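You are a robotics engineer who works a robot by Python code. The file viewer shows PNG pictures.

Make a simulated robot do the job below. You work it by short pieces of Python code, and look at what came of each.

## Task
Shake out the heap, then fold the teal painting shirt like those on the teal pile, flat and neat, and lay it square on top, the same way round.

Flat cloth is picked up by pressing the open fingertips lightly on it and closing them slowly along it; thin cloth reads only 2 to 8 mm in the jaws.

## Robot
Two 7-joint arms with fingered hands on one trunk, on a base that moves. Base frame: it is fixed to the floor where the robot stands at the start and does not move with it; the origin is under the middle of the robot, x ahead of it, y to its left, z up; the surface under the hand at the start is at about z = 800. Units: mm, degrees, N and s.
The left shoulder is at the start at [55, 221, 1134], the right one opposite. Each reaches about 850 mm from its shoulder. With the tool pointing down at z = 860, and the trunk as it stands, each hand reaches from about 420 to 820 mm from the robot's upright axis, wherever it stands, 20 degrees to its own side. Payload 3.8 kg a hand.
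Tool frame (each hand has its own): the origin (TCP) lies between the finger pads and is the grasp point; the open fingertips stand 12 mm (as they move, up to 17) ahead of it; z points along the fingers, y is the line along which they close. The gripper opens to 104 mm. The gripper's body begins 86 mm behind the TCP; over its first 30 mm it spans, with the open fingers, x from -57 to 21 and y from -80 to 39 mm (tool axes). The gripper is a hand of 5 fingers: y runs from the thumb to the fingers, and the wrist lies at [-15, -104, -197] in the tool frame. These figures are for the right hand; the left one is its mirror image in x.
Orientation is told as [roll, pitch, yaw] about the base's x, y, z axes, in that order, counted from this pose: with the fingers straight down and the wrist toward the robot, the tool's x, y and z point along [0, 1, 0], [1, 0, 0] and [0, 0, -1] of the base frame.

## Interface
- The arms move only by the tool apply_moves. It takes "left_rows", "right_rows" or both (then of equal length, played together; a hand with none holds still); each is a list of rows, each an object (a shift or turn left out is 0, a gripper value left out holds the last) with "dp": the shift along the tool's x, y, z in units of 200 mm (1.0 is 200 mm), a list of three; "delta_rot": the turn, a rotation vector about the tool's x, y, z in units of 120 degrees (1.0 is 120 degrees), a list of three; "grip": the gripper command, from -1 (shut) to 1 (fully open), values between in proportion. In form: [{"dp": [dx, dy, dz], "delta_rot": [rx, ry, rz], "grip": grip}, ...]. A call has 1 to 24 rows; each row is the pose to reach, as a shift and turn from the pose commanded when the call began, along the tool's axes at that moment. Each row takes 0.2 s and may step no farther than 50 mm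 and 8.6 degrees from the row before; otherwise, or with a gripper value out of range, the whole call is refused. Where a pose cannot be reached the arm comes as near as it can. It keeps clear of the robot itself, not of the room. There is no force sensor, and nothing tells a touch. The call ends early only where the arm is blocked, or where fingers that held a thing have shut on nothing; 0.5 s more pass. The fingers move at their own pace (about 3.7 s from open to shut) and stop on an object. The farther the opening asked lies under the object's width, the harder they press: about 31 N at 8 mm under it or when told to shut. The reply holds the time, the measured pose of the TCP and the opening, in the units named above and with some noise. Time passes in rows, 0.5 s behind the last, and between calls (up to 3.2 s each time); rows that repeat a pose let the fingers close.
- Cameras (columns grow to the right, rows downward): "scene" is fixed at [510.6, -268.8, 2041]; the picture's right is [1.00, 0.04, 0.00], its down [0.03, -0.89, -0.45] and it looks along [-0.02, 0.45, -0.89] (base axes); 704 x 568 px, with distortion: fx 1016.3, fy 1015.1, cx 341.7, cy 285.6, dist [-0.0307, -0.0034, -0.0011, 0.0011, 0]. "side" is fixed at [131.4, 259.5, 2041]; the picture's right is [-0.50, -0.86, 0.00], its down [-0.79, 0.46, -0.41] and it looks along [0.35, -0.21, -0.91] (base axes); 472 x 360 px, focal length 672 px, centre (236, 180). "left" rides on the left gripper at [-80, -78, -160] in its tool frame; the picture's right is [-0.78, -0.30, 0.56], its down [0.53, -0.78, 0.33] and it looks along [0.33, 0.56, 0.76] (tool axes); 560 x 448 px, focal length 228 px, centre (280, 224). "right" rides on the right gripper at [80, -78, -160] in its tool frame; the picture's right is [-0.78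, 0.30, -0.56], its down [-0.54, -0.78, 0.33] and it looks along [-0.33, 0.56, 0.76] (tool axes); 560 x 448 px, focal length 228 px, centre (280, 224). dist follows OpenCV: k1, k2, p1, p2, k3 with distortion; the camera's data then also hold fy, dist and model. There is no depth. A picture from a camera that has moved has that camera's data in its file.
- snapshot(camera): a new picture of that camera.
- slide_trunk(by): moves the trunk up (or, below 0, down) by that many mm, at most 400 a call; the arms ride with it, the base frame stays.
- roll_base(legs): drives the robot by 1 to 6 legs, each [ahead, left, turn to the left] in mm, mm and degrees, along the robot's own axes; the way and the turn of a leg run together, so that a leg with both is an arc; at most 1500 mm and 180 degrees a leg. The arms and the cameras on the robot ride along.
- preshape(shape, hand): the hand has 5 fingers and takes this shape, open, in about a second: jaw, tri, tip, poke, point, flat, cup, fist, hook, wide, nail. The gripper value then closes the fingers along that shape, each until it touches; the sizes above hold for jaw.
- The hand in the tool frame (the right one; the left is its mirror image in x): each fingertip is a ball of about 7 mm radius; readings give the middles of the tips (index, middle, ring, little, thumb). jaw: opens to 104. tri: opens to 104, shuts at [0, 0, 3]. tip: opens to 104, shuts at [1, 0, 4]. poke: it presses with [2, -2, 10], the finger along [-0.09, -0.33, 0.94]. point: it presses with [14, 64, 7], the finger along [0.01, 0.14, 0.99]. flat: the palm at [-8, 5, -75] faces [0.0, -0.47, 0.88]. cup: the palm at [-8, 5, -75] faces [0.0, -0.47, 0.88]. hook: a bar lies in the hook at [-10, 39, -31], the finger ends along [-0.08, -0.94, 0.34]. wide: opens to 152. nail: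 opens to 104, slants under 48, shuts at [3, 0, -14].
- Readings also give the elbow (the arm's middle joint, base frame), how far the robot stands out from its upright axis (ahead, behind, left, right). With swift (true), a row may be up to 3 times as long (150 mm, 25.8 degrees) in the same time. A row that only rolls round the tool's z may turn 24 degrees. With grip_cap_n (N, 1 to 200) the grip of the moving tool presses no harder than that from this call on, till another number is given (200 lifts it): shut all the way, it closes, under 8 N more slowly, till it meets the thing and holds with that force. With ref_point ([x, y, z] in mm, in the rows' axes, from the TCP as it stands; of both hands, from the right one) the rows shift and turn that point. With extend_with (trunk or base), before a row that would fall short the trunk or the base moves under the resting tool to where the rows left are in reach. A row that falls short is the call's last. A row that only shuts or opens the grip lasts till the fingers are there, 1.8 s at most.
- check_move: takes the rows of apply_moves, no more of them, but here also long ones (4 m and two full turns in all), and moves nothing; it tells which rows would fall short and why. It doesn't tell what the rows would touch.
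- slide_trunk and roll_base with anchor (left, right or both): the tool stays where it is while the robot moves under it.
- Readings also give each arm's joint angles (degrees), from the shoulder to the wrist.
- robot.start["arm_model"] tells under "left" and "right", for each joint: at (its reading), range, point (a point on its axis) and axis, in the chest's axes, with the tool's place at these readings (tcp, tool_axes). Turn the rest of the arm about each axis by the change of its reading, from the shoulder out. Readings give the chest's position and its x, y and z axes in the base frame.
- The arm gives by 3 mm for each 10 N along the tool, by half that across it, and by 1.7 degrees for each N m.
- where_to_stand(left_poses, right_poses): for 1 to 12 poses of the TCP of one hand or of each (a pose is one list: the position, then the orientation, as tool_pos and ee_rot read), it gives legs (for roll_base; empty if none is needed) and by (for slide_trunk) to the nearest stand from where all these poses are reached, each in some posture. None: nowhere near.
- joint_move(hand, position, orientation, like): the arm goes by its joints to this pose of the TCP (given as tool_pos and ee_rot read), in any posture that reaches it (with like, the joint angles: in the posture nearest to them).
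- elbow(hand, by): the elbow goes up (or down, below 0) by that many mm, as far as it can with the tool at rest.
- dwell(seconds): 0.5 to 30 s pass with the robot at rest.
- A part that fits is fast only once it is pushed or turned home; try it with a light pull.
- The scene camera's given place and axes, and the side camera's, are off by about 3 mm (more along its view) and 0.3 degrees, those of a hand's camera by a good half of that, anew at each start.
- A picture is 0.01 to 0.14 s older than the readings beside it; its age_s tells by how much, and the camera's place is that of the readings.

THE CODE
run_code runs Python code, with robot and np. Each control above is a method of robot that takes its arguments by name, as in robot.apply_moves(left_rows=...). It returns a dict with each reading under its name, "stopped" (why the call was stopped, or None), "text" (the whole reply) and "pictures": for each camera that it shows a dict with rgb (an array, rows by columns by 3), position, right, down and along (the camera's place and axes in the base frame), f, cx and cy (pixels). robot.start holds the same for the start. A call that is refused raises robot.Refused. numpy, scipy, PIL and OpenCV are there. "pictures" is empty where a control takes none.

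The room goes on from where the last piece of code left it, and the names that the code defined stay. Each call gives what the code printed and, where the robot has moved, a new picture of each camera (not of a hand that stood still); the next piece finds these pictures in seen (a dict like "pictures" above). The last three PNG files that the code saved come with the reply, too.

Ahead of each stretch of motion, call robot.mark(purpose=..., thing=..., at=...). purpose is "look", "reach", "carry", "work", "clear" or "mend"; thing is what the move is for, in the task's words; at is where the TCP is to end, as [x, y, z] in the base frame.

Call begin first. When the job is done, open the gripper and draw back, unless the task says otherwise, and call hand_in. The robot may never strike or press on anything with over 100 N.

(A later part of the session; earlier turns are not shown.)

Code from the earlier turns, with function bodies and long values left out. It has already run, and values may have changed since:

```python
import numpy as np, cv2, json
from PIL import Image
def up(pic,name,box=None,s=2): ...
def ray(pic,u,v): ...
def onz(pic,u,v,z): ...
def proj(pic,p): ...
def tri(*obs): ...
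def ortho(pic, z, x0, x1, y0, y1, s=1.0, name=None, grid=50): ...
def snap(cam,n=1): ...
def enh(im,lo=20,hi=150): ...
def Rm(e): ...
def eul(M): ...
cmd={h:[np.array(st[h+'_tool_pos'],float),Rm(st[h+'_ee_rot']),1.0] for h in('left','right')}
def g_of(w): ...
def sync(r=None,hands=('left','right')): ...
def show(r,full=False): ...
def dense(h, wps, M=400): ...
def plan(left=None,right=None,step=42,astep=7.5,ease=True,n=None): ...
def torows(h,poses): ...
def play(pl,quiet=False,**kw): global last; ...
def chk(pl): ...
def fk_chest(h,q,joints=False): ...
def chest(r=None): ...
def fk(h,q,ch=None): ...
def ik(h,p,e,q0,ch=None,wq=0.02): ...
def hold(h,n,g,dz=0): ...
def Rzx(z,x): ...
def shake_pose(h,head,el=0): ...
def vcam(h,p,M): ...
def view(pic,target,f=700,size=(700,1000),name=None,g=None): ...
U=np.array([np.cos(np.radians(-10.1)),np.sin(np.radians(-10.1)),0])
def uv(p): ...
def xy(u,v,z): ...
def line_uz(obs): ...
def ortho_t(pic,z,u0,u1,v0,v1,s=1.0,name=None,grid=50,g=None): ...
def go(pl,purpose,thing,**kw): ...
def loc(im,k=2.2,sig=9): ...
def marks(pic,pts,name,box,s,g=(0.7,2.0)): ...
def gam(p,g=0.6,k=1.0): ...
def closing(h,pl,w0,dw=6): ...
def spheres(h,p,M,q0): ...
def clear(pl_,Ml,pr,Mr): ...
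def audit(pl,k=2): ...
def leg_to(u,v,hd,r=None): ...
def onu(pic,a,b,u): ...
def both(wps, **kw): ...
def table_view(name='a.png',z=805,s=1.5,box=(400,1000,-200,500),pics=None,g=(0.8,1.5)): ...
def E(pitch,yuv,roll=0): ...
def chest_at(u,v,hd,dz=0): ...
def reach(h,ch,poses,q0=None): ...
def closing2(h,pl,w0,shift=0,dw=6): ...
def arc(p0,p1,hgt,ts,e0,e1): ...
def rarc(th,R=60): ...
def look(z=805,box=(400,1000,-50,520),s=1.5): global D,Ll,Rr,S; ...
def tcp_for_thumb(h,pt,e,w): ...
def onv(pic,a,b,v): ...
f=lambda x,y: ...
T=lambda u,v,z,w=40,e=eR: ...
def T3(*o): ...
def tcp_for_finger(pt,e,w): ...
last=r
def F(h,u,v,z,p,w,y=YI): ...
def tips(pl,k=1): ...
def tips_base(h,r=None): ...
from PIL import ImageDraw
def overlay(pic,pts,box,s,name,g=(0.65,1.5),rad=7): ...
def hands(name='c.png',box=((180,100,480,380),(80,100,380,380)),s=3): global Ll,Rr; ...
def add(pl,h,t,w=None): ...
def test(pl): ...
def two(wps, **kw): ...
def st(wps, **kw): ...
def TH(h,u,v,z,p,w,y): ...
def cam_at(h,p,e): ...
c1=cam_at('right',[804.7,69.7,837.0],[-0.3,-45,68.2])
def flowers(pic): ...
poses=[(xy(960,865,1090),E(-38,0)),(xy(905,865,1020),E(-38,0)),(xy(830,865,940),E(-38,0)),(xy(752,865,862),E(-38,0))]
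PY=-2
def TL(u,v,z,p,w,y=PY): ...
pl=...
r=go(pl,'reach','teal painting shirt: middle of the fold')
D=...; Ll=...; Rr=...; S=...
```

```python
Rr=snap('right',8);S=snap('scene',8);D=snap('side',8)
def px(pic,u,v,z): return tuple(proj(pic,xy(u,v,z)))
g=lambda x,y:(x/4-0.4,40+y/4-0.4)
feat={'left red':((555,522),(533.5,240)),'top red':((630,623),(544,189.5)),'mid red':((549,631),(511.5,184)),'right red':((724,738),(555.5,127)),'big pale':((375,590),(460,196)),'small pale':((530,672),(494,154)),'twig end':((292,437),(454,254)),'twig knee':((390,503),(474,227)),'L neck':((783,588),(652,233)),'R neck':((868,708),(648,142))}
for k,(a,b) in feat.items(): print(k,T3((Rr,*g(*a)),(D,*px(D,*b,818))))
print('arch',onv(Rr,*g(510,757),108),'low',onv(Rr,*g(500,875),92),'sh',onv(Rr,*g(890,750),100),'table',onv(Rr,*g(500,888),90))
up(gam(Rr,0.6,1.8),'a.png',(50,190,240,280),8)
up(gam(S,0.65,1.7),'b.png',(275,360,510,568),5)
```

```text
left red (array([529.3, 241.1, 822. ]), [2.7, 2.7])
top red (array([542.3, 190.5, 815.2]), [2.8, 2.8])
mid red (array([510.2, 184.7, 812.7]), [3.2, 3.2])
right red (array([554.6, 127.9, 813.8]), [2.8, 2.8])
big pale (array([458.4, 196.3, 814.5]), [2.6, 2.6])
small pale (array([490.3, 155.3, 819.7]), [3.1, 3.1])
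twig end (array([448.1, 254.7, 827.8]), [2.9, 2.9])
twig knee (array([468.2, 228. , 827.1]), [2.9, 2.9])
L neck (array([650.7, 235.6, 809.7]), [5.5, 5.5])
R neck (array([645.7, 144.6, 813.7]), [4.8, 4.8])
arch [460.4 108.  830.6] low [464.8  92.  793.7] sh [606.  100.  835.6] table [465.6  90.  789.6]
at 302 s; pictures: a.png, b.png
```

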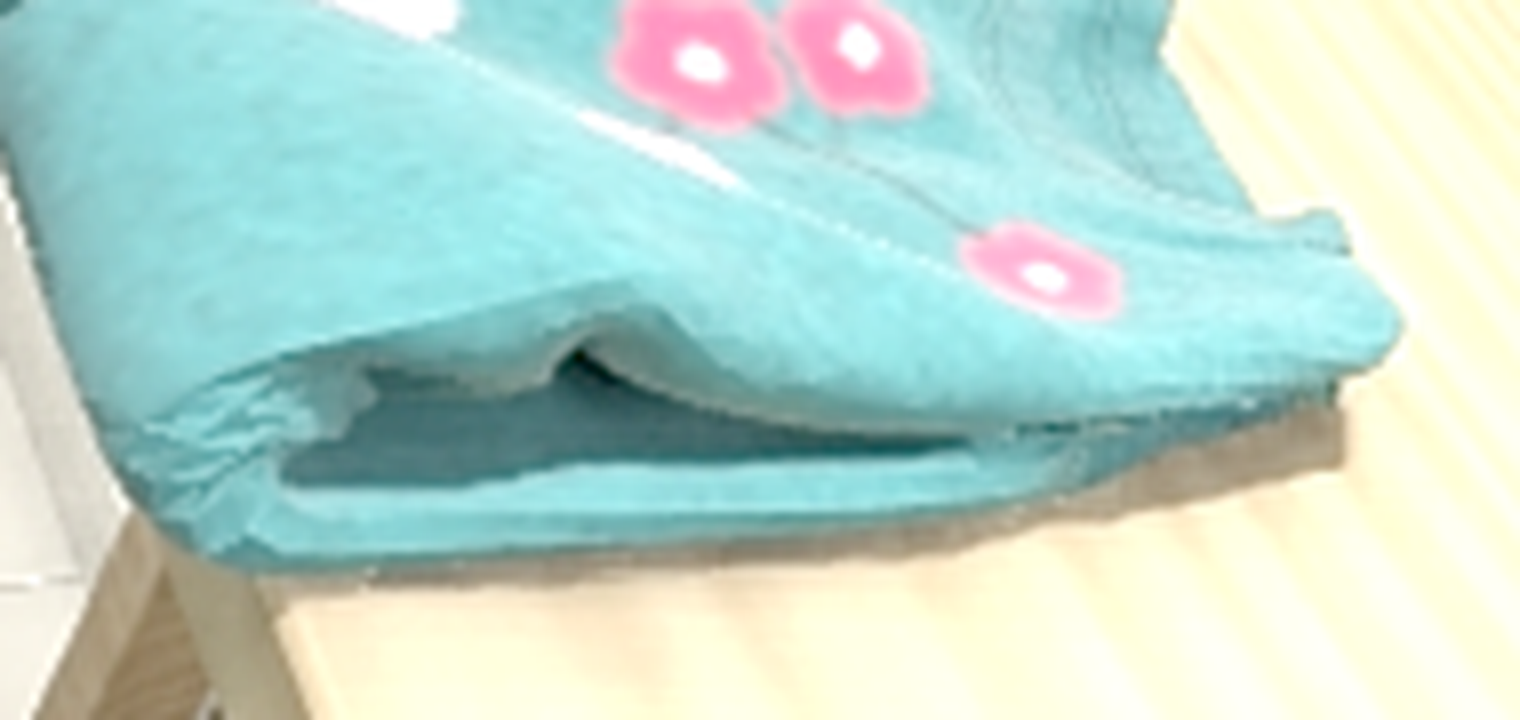

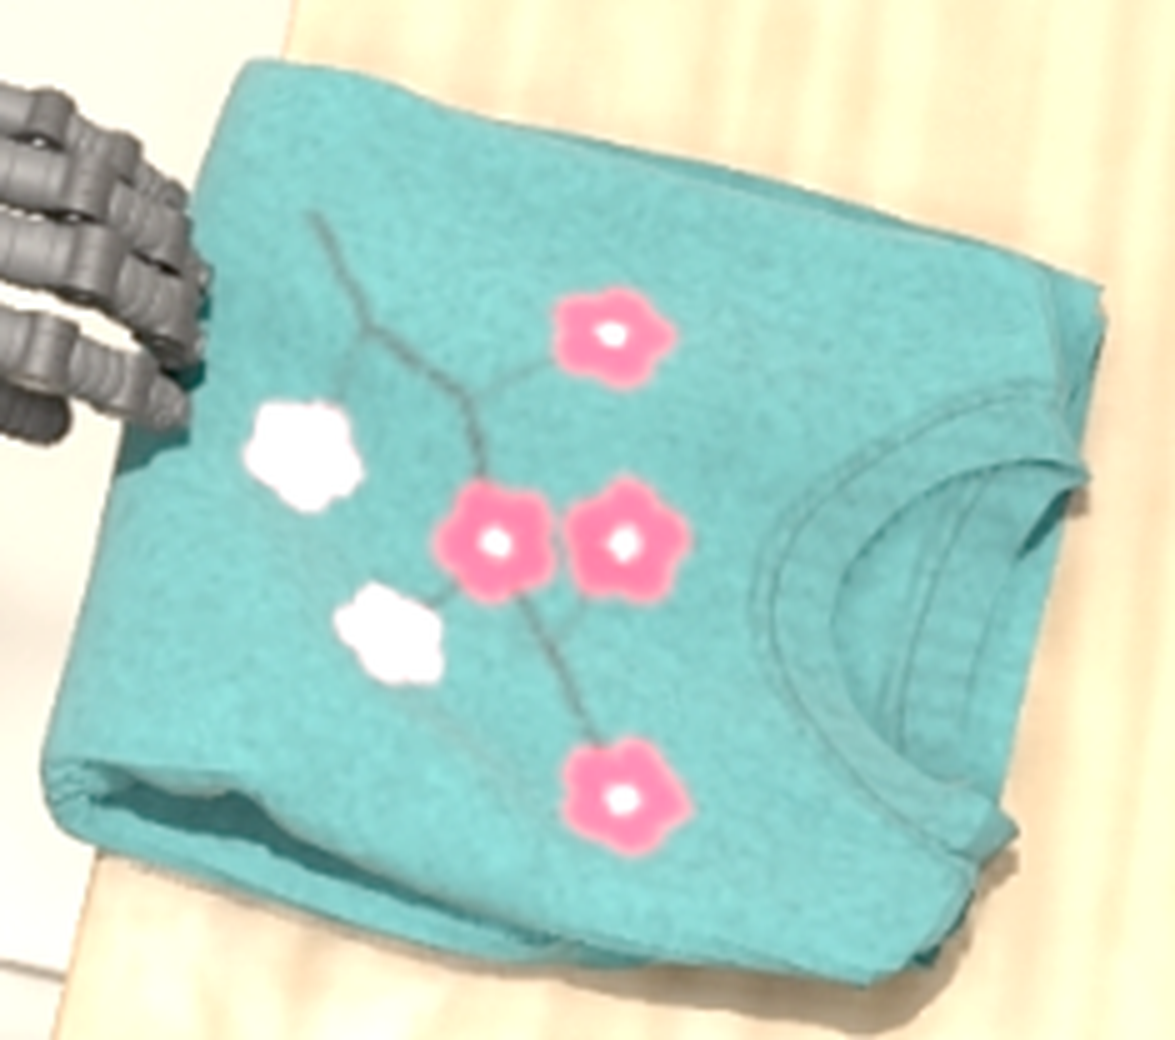

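```python
def onu(pic,a,b,u):
    o,d=ray(pic,a,b);t=(u-o@U)/(d@U);return uv(o+d*t)
print('table edge',onu(Ll,160+770/3,60+460/3,425),onu(Ll,160+345/3,60+700/3,425),'fold top',onu(Ll,160+430/3,60+520/3,425))
pl=plan(left=[TL(405,196.8,789,-57,46),TL(413,196.5,795,-57,46),TL(415,196.5,805,-57,46),TL(422,196.3,810.5,-56,46),TL(439,195.7,811,-55,46)],step=10)
r=go(pl,'reach','teal painting shirt: middle of the fold')
if r:
    print([uv(p) for p in tips_base('left')])
    Ll=snap('left',4);Rr=snap('right',4);S=snap('scene',3);D=snap('side',3)
    overlay(Ll,tips_base('left'),(160,120,460,380),4,'c.png')
    table_view('a.png',818,1.8,(330,720,0,400))
    up(gam(Rr,0.65,1.5),'b.png',(0,100,260,300),5)
```

```text
table edge [425.   87.8 797.2] [425.  232.  797.7] fold top [425.  174.3 832.4]
["left joints allow a turn about the tool's z of: [310.0, -70.0]"]
t 304.1 stopped None
  left [480.5, 112.5, 839.8] [-0.1, -55.2, -11.9] w 45.0 err [-1.   0.   1.7] q [31.5, 20.3, -67.1, 102.5, -62.8, -70.9, 88.0] elb [211.9, 498.0, 877.9]
  right [466.8, -125.5, 950.3] [-0.2, -30.0, 31.8] w 22.0 err [-0.4  0.4  0.3] q [37.1, 54.3, -18.7, 97.2, 97.6, -49.3, -39.9] elb [-5.9, -219.0, 991.0]
[array([474.1, 188.2, 862.1]), array([474.2, 205.8, 861.9]), array([472.9, 222. , 864.5]), array([463.5, 236.3, 872.8]), array([438.4, 195.5, 812.5])]
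at 304 s; pictures: scene, left, side, c.png, a.png, b.png
```

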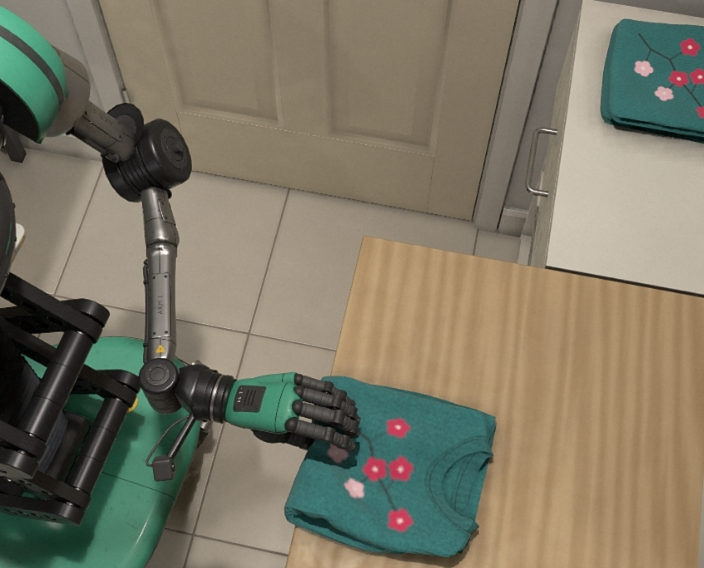

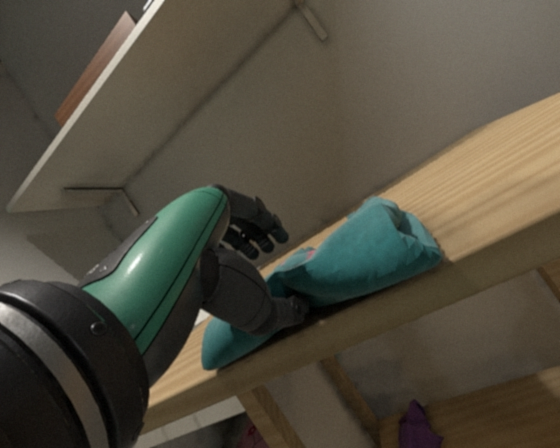

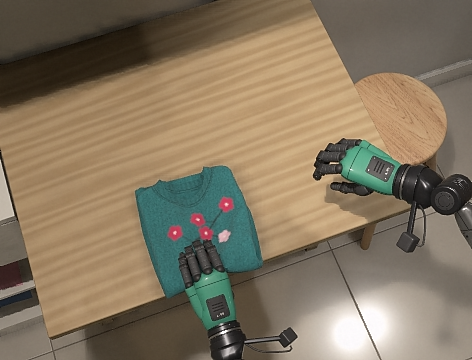

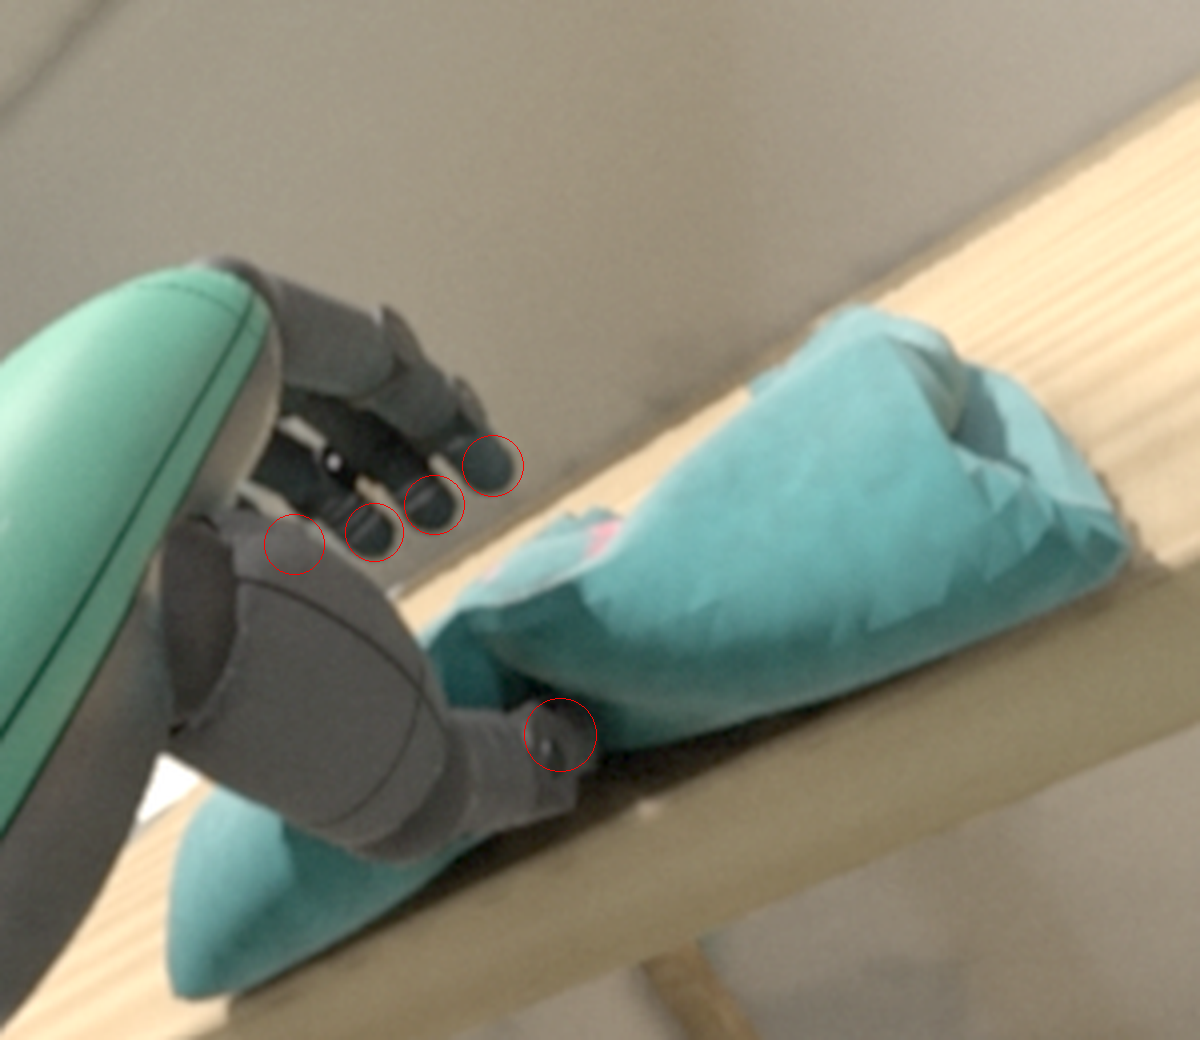

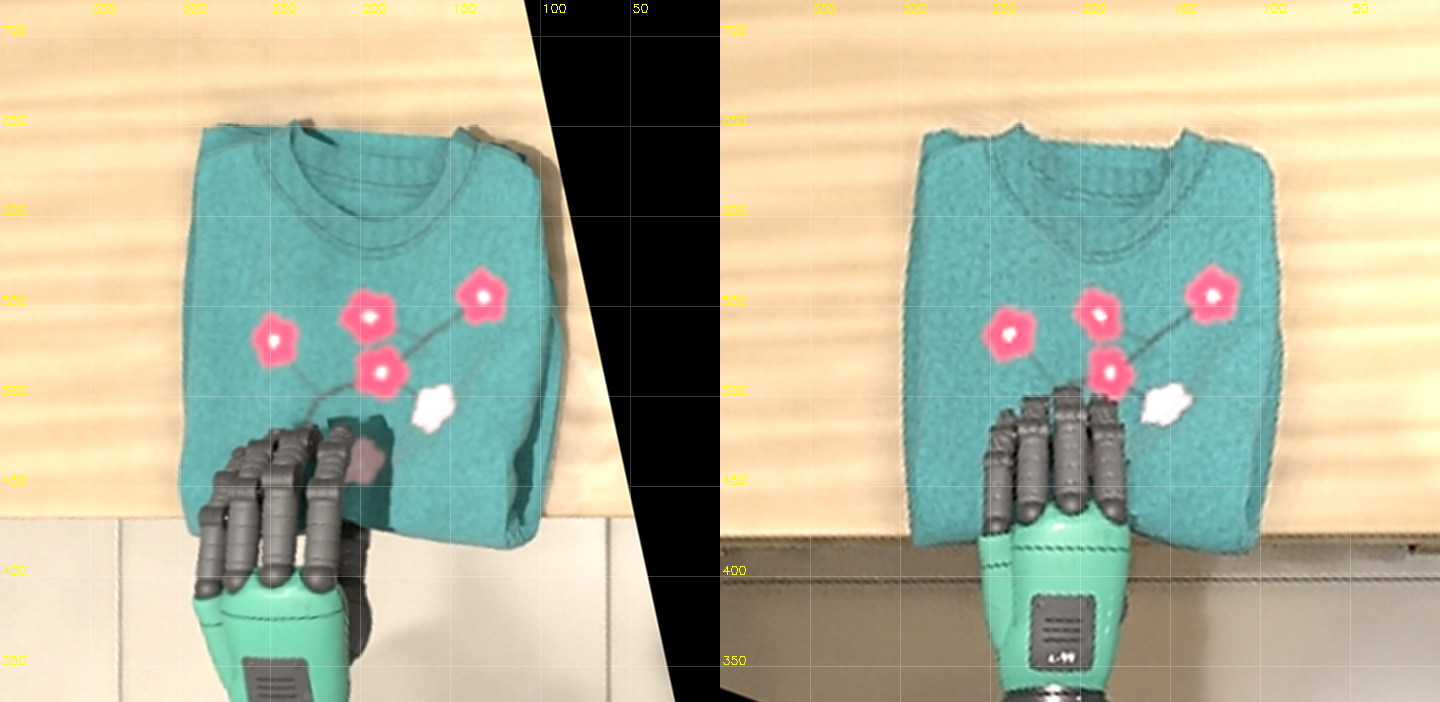

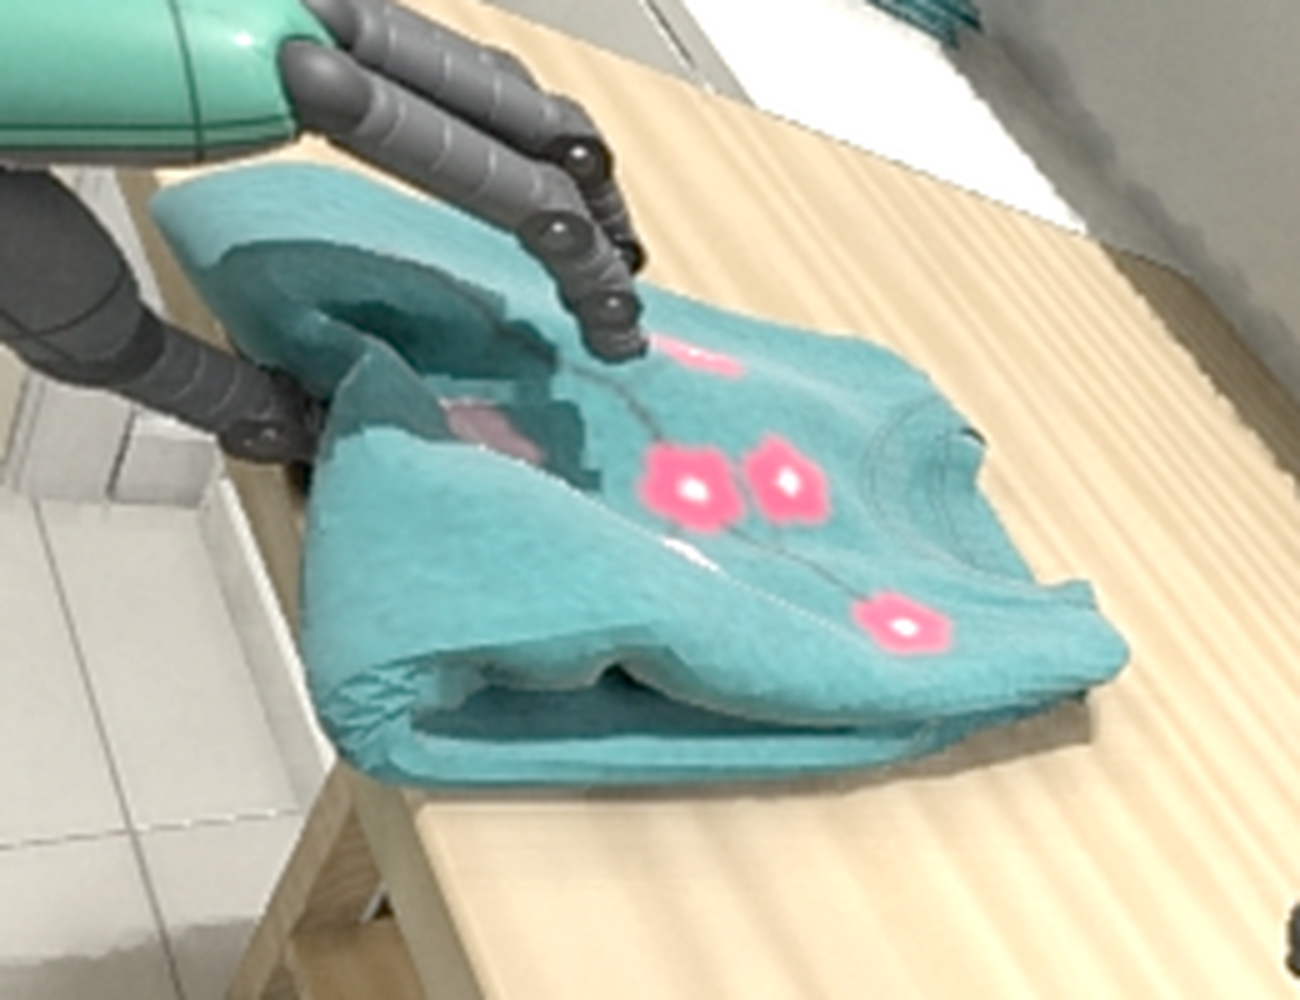

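```python
pl={'left':[]}
for w in [40,34,28,22,16,10,4,0,0]:
    k=np.clip((46-w)/44,0,1)
    add(pl,'left',TL(439,195.7,811-1.5*k,-55+5*k,max(w,3)),w)
r=go(pl,'reach','teal painting shirt: middle of the fold')
if r:
    print(uv(cmd['left'][0]),[uv(p) for p in tips_base('left')])
    Ll=snap('left',4);Rr=snap('right',4)
    overlay(Ll,tips_base('left'),(160,120,460,380),4,'c.png')
    up(gam(Rr,0.65,1.5),'b.png',(0,100,260,300),5)
```

```text
["left joints allow a turn about the tool's z of: [310.0, -70.0]"]
t 306.6 stopped None
  left [469.8, 114.4, 820.3] [-0.3, -50.3, -11.9] w 0.0 err [-0.4 -0.5  1.6] q [29.7, 20.2, -66.4, 103.5, -58.9, -70.9, 85.8] elb [204.9, 500.2, 874.0]
  right [466.8, -125.5, 950.2] [-0.2, -30.0, 31.8] w 22.0 err [-0.4  0.4  0.2] q [37.1, 54.3, -18.7, 97.2, 97.6, -49.3, -39.9] elb [-5.9, -219.0, 991.0]
[442.8 195.6 818.7] [array([449.8, 187.6, 820.8]), array([450.4, 206.2, 820.9]), array([444.1, 222.8, 818.7]), array([435.5, 237.6, 828.9]), array([439.3, 195.8, 809. ])]
at 307 s; pictures: scene, left, side, c.png, b.png
```

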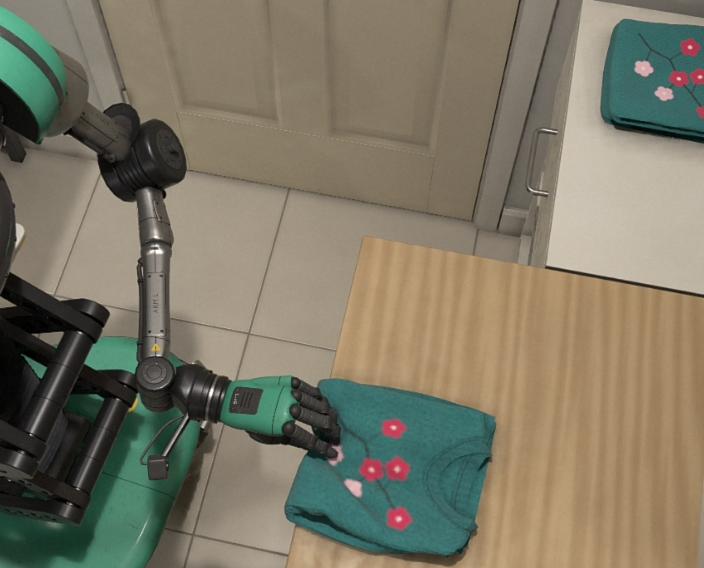

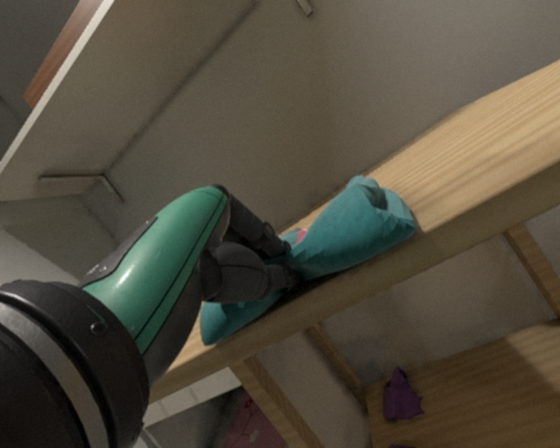

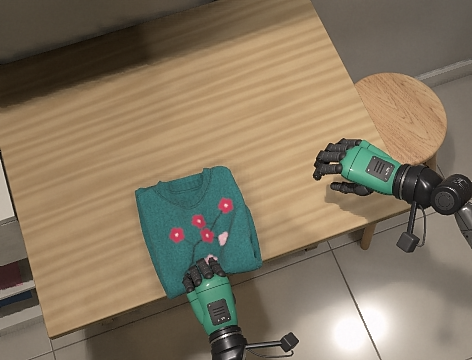

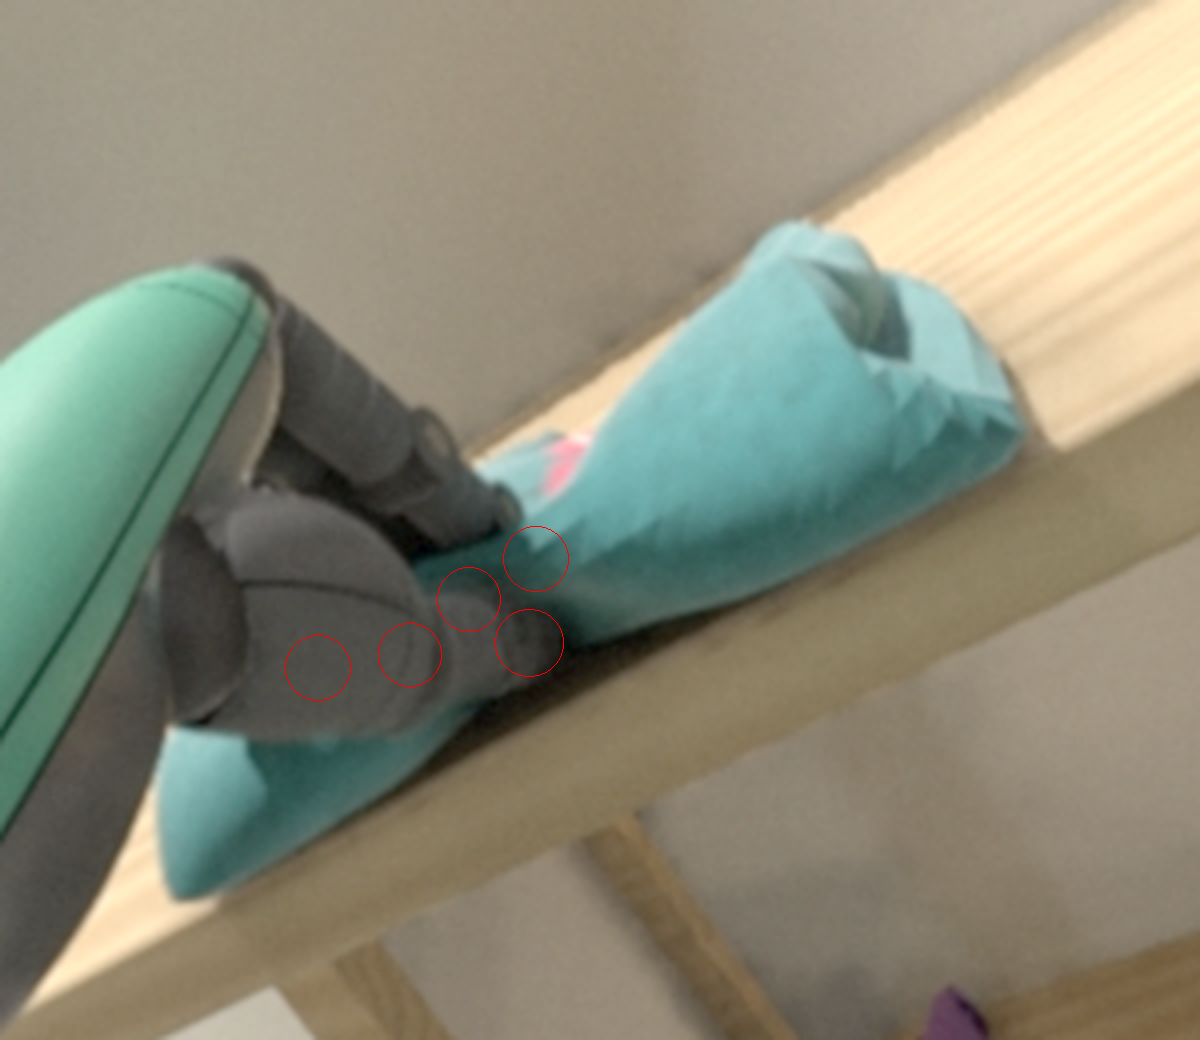

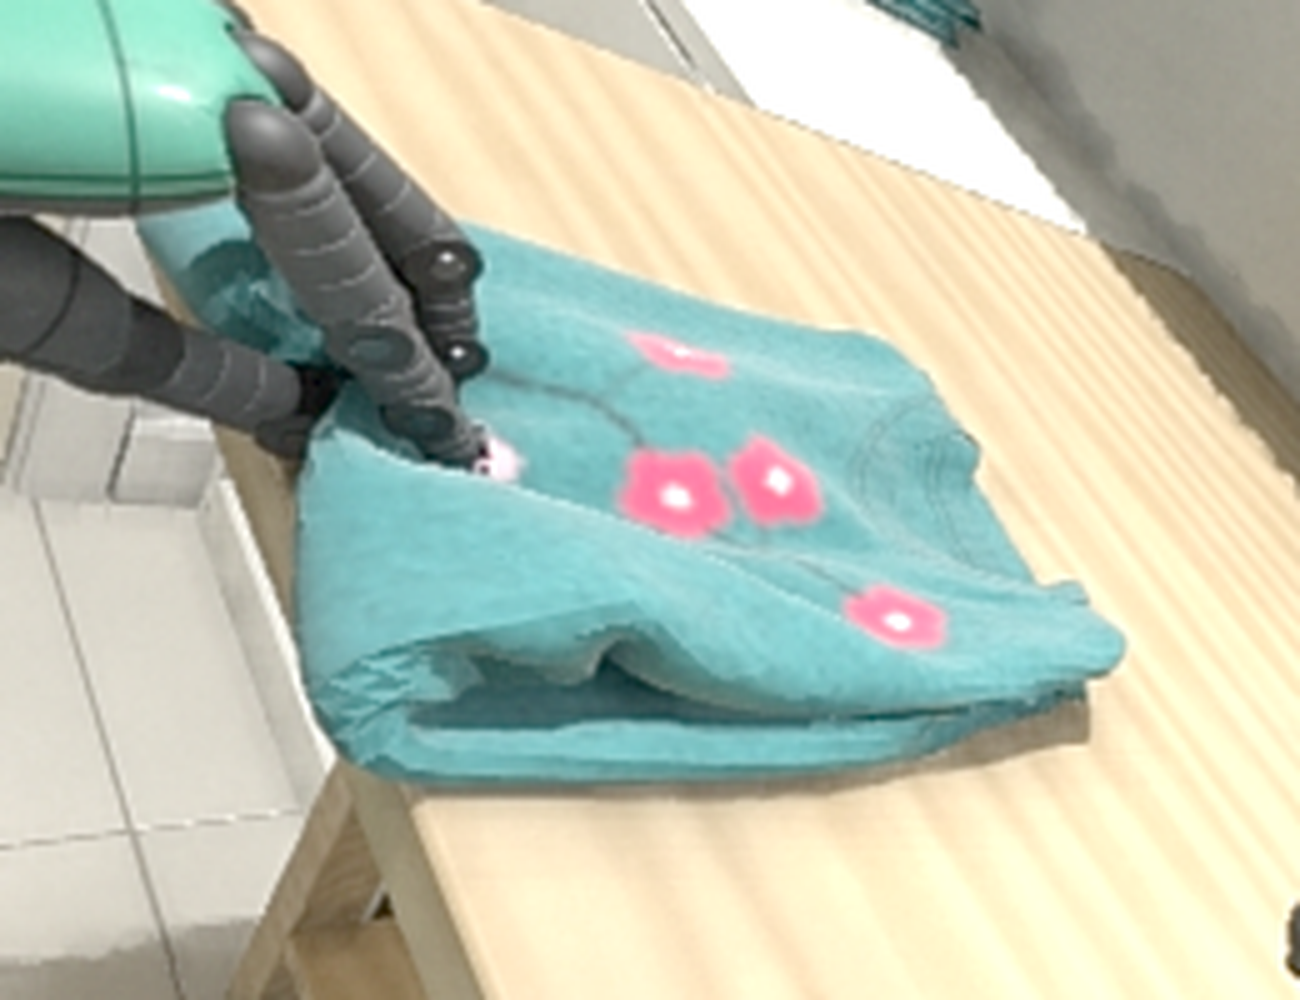

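```python
pl=plan(left=[(xy(433,196,835),E(-52,PY),0),(xy(432,196,870),E(-50,PY),0),(xy(446,195.5,912),E(-45,PY),0),(xy(470,194.7,952),E(-40,PY),0)],step=22)
r=go(pl,'carry','teal painting shirt, folded')
def views():
    global Ll,Rr,S,D
    Ll=snap('left',3);Rr=snap('right',3);S=snap('scene',2);D=snap('side',2)
    Image.fromarray(np.hstack([gam(Ll,0.65,1.4),gam(Rr,0.65,1.4)])).resize((1680,672),Image.LANCZOS).save('b.png')
if r:
    views();up(gam(S,0.65,1.6),'a.png',(250,330,520,568),4)
```

```text
["left joints allow a turn about the tool's z of: [270.0, -70.0]"]
t 309.8 stopped None
  left [496.9, 109.2, 952.8] [0.2, -40.1, -12.4] w 0.0 err [ 0.  -0.1  0.8] q [40.2, 14.8, -53.7, 116.5, -31.0, -81.1, 57.1] elb [249.0, 462.1, 897.0]
  right [466.9, -125.6, 950.2] [-0.2, -30.0, 31.8] w 22.0 err [-0.3  0.3  0.2] q [37.1, 54.3, -18.7, 97.2, 97.6, -49.3, -39.9] elb [-5.9, -219.0, 991.0]
at 312 s; pictures: scene, left, side, b.png, a.png
```

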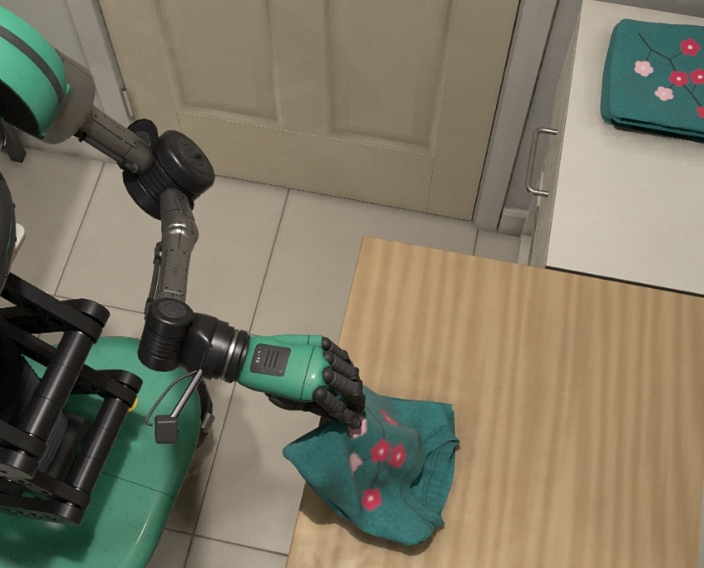

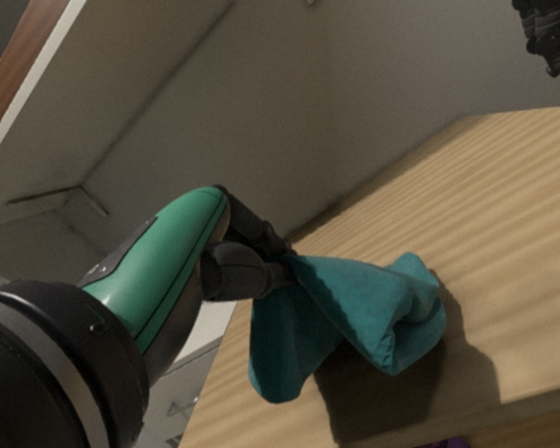

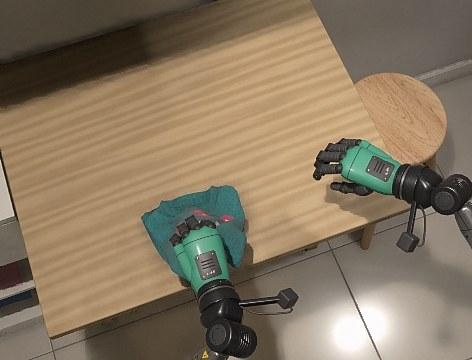

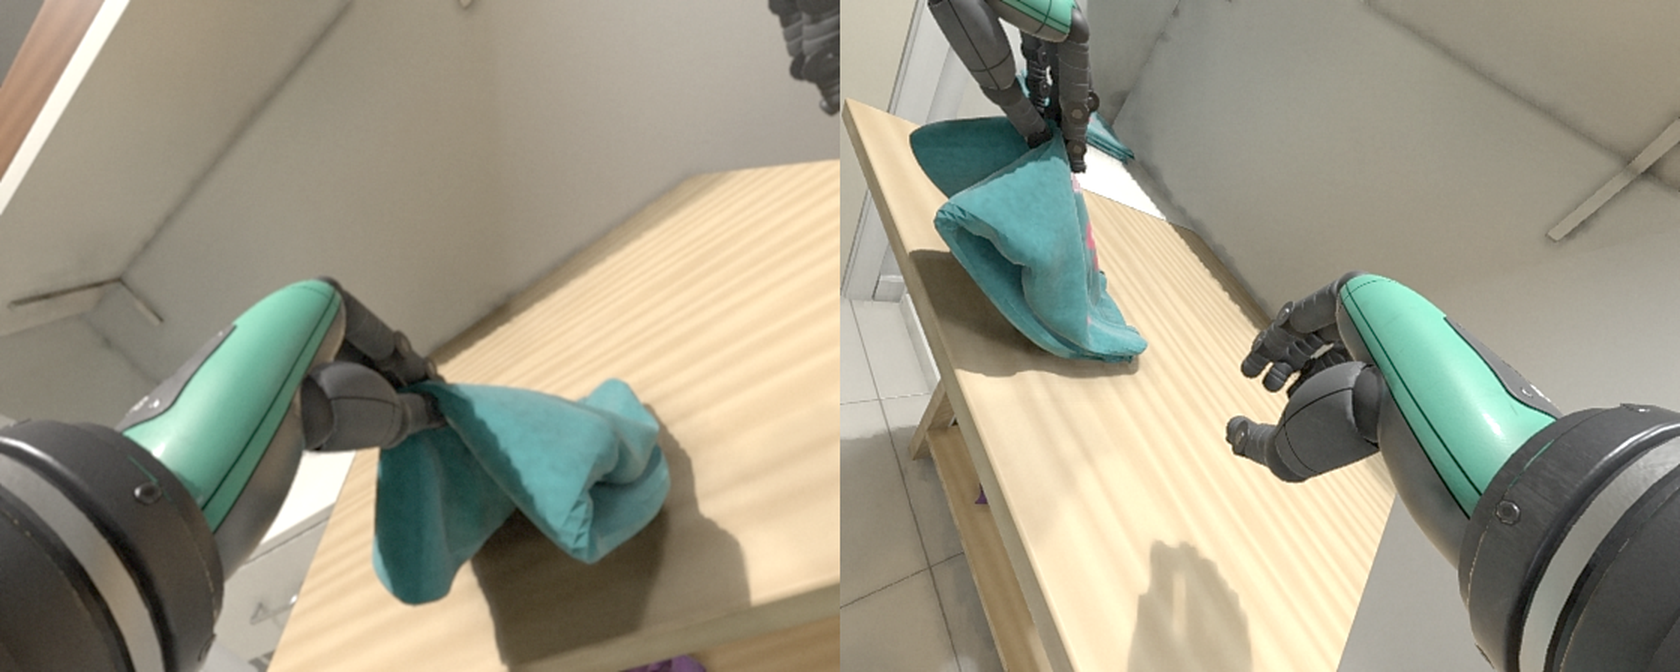

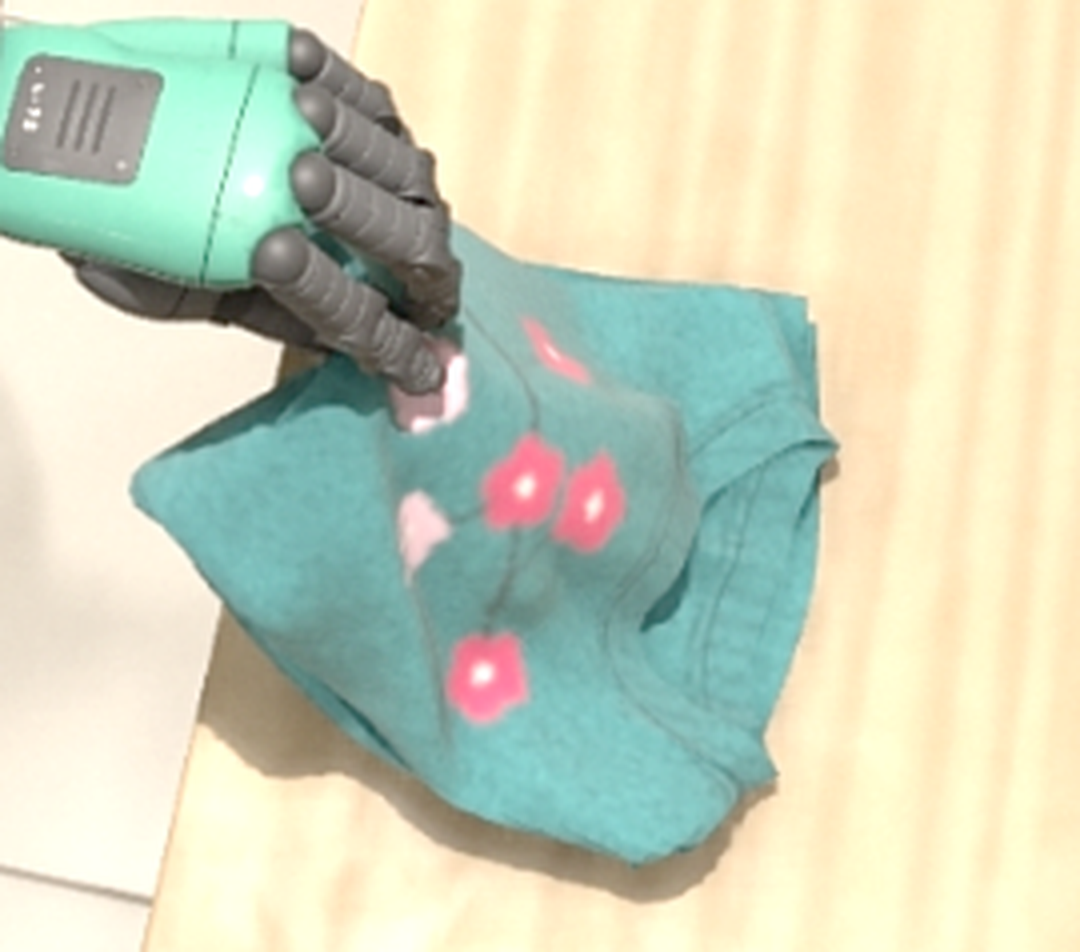

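```python
pl=plan(left=[(xy(442,195.5,915),E(-45,PY),0),(xy(417,196.3,875),E(-51,PY),0),(xy(401,197,840),E(-56,PY),0),(xy(392,197.3,815),E(-60,PY),0)],step=22)
print(test(pl))
r=go(pl,'mend','teal painting shirt, folded: lay it back to take it with both hands')
if r:
    views();table_view('a.png',818,1.8,(330,720,0,400))
```

```text
every row is in reach
["left joints allow a turn about the tool's z of: [310.0, -90.0]"]
t 314.9 stopped None
  left [420.0, 125.8, 815.5] [0.2, -60.0, -12.4] w 0.0 err [-0.5  0.3  0.5] q [25.1, 21.9, -73.0, 103.4, -76.0, -76.2, 94.5] elb [183.0, 514.0, 867.1]
  right [466.8, -125.6, 950.3] [-0.2, -30.0, 31.8] w 22.0 err [-0.4  0.3  0.3] q [37.1, 54.3, -18.7, 97.2, 97.6, -49.3, -39.9] elb [-5.9, -219.0, 991.0]
at 317 s; pictures: scene, left, side, b.png, a.png
```

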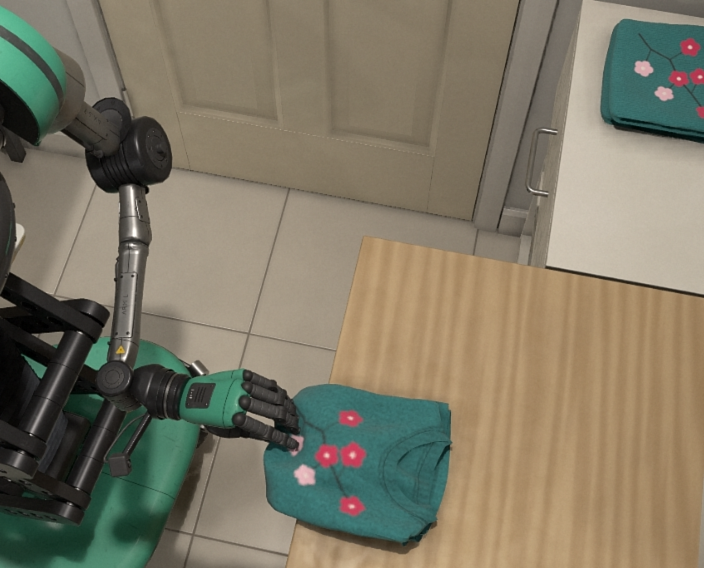

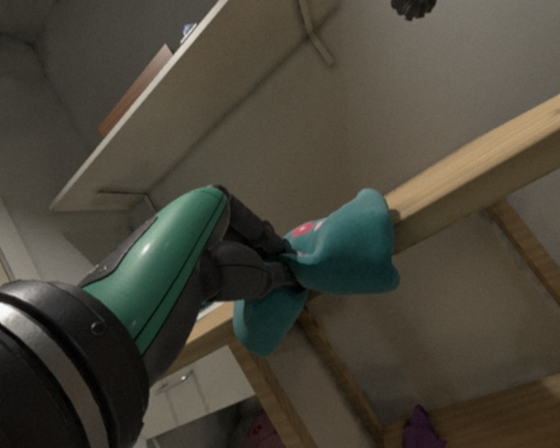

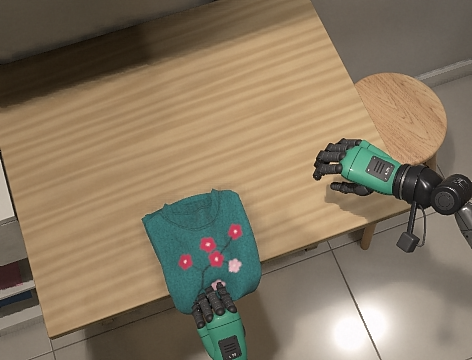

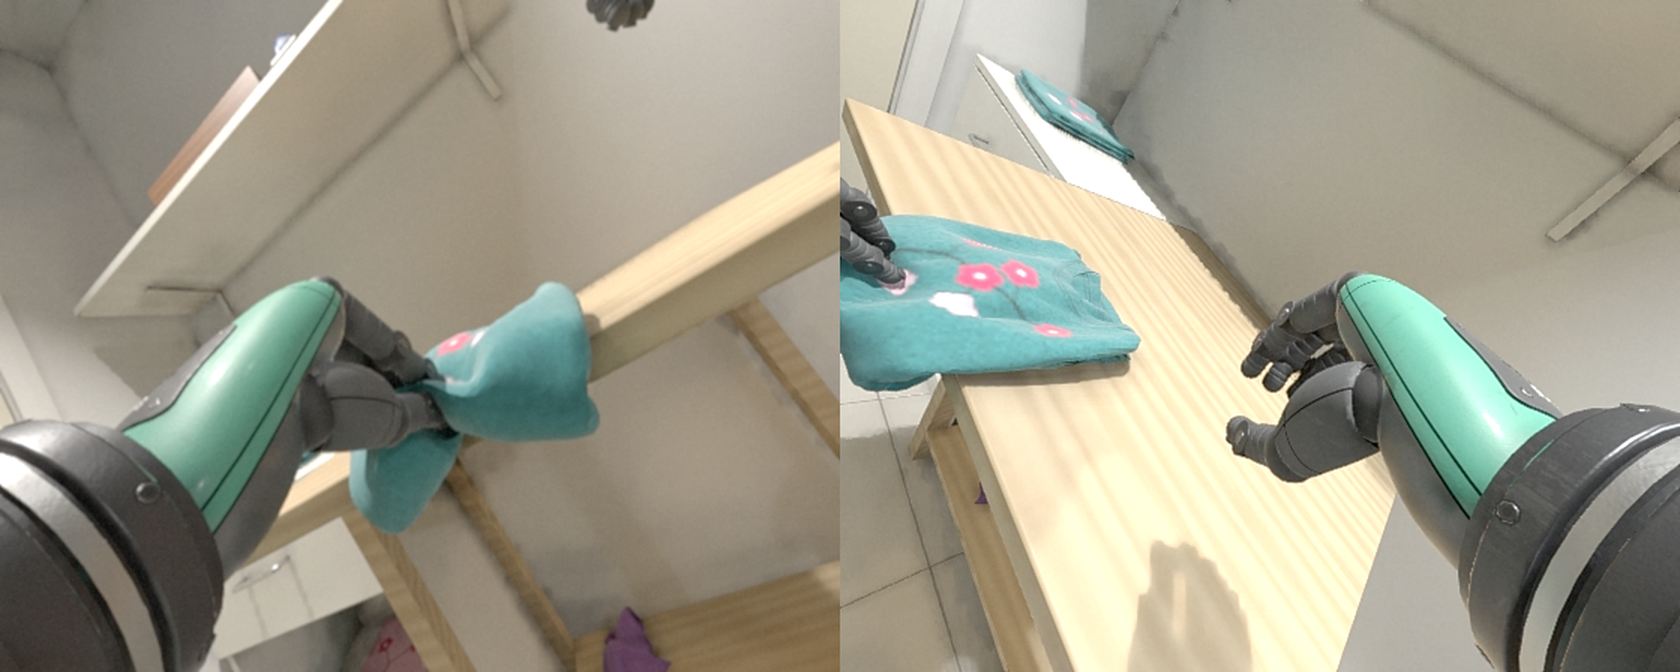

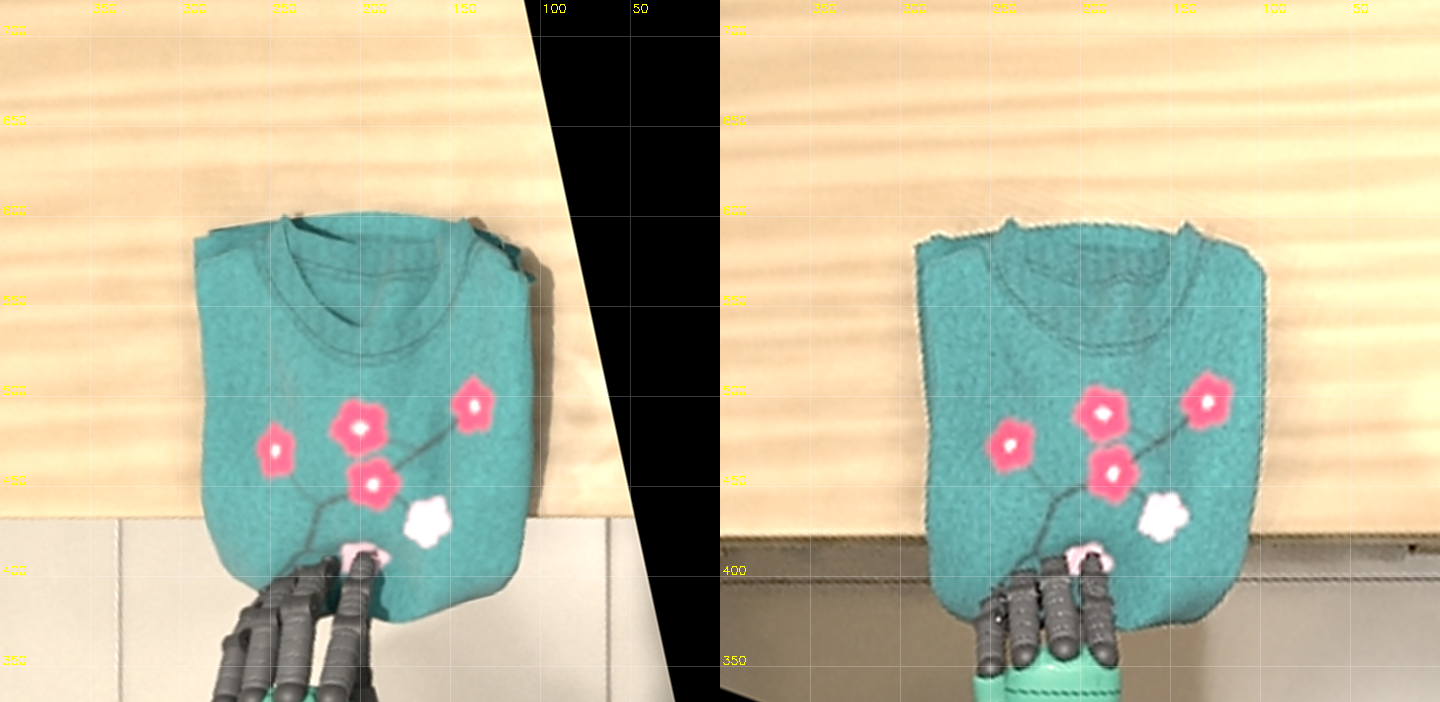

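```python
Ll=snap('left',8);Rr=snap('right',8);S=snap('scene',8);D=snap('side',8)
def grid_up(pic,box,s,name,g=(0.6,1.7),st=20):
    im=Image.fromarray(gam(pic,*g)).crop(box);im=im.resize((im.width*s,im.height*s),Image.LANCZOS);d=ImageDraw.Draw(im)
    for x in range((box[0]//st+1)*st,box[2],st): d.line([((x-box[0]+.5)*s,0),((x-box[0]+.5)*s,8)],fill=(255,255,0));d.text(((x-box[0])*s+3,8),str(x),fill=(255,255,0))
    for y in range((box[1]//st+1)*st,box[3],st): d.line([(0,(y-box[1]+.5)*s),(8,(y-box[1]+.5)*s)],fill=(255,255,0));d.text((10,(y-box[1])*s),str(y),fill=(255,255,0))
    if name: im.save(name)
    return im
grid_up(Ll,(210,170,420,370),5,'a.png');grid_up(Rr,(0,130,210,280),6,'b.png');grid_up(S,(245,370,465,560),5,'c.png')
print(uv(Ll['position']),uv(Rr['position']))
```

```text
[212.  124.4 829.9] [ 318.8  -80.6 1049.9]
at 325 s; pictures: a.png, b.png, c.png
```

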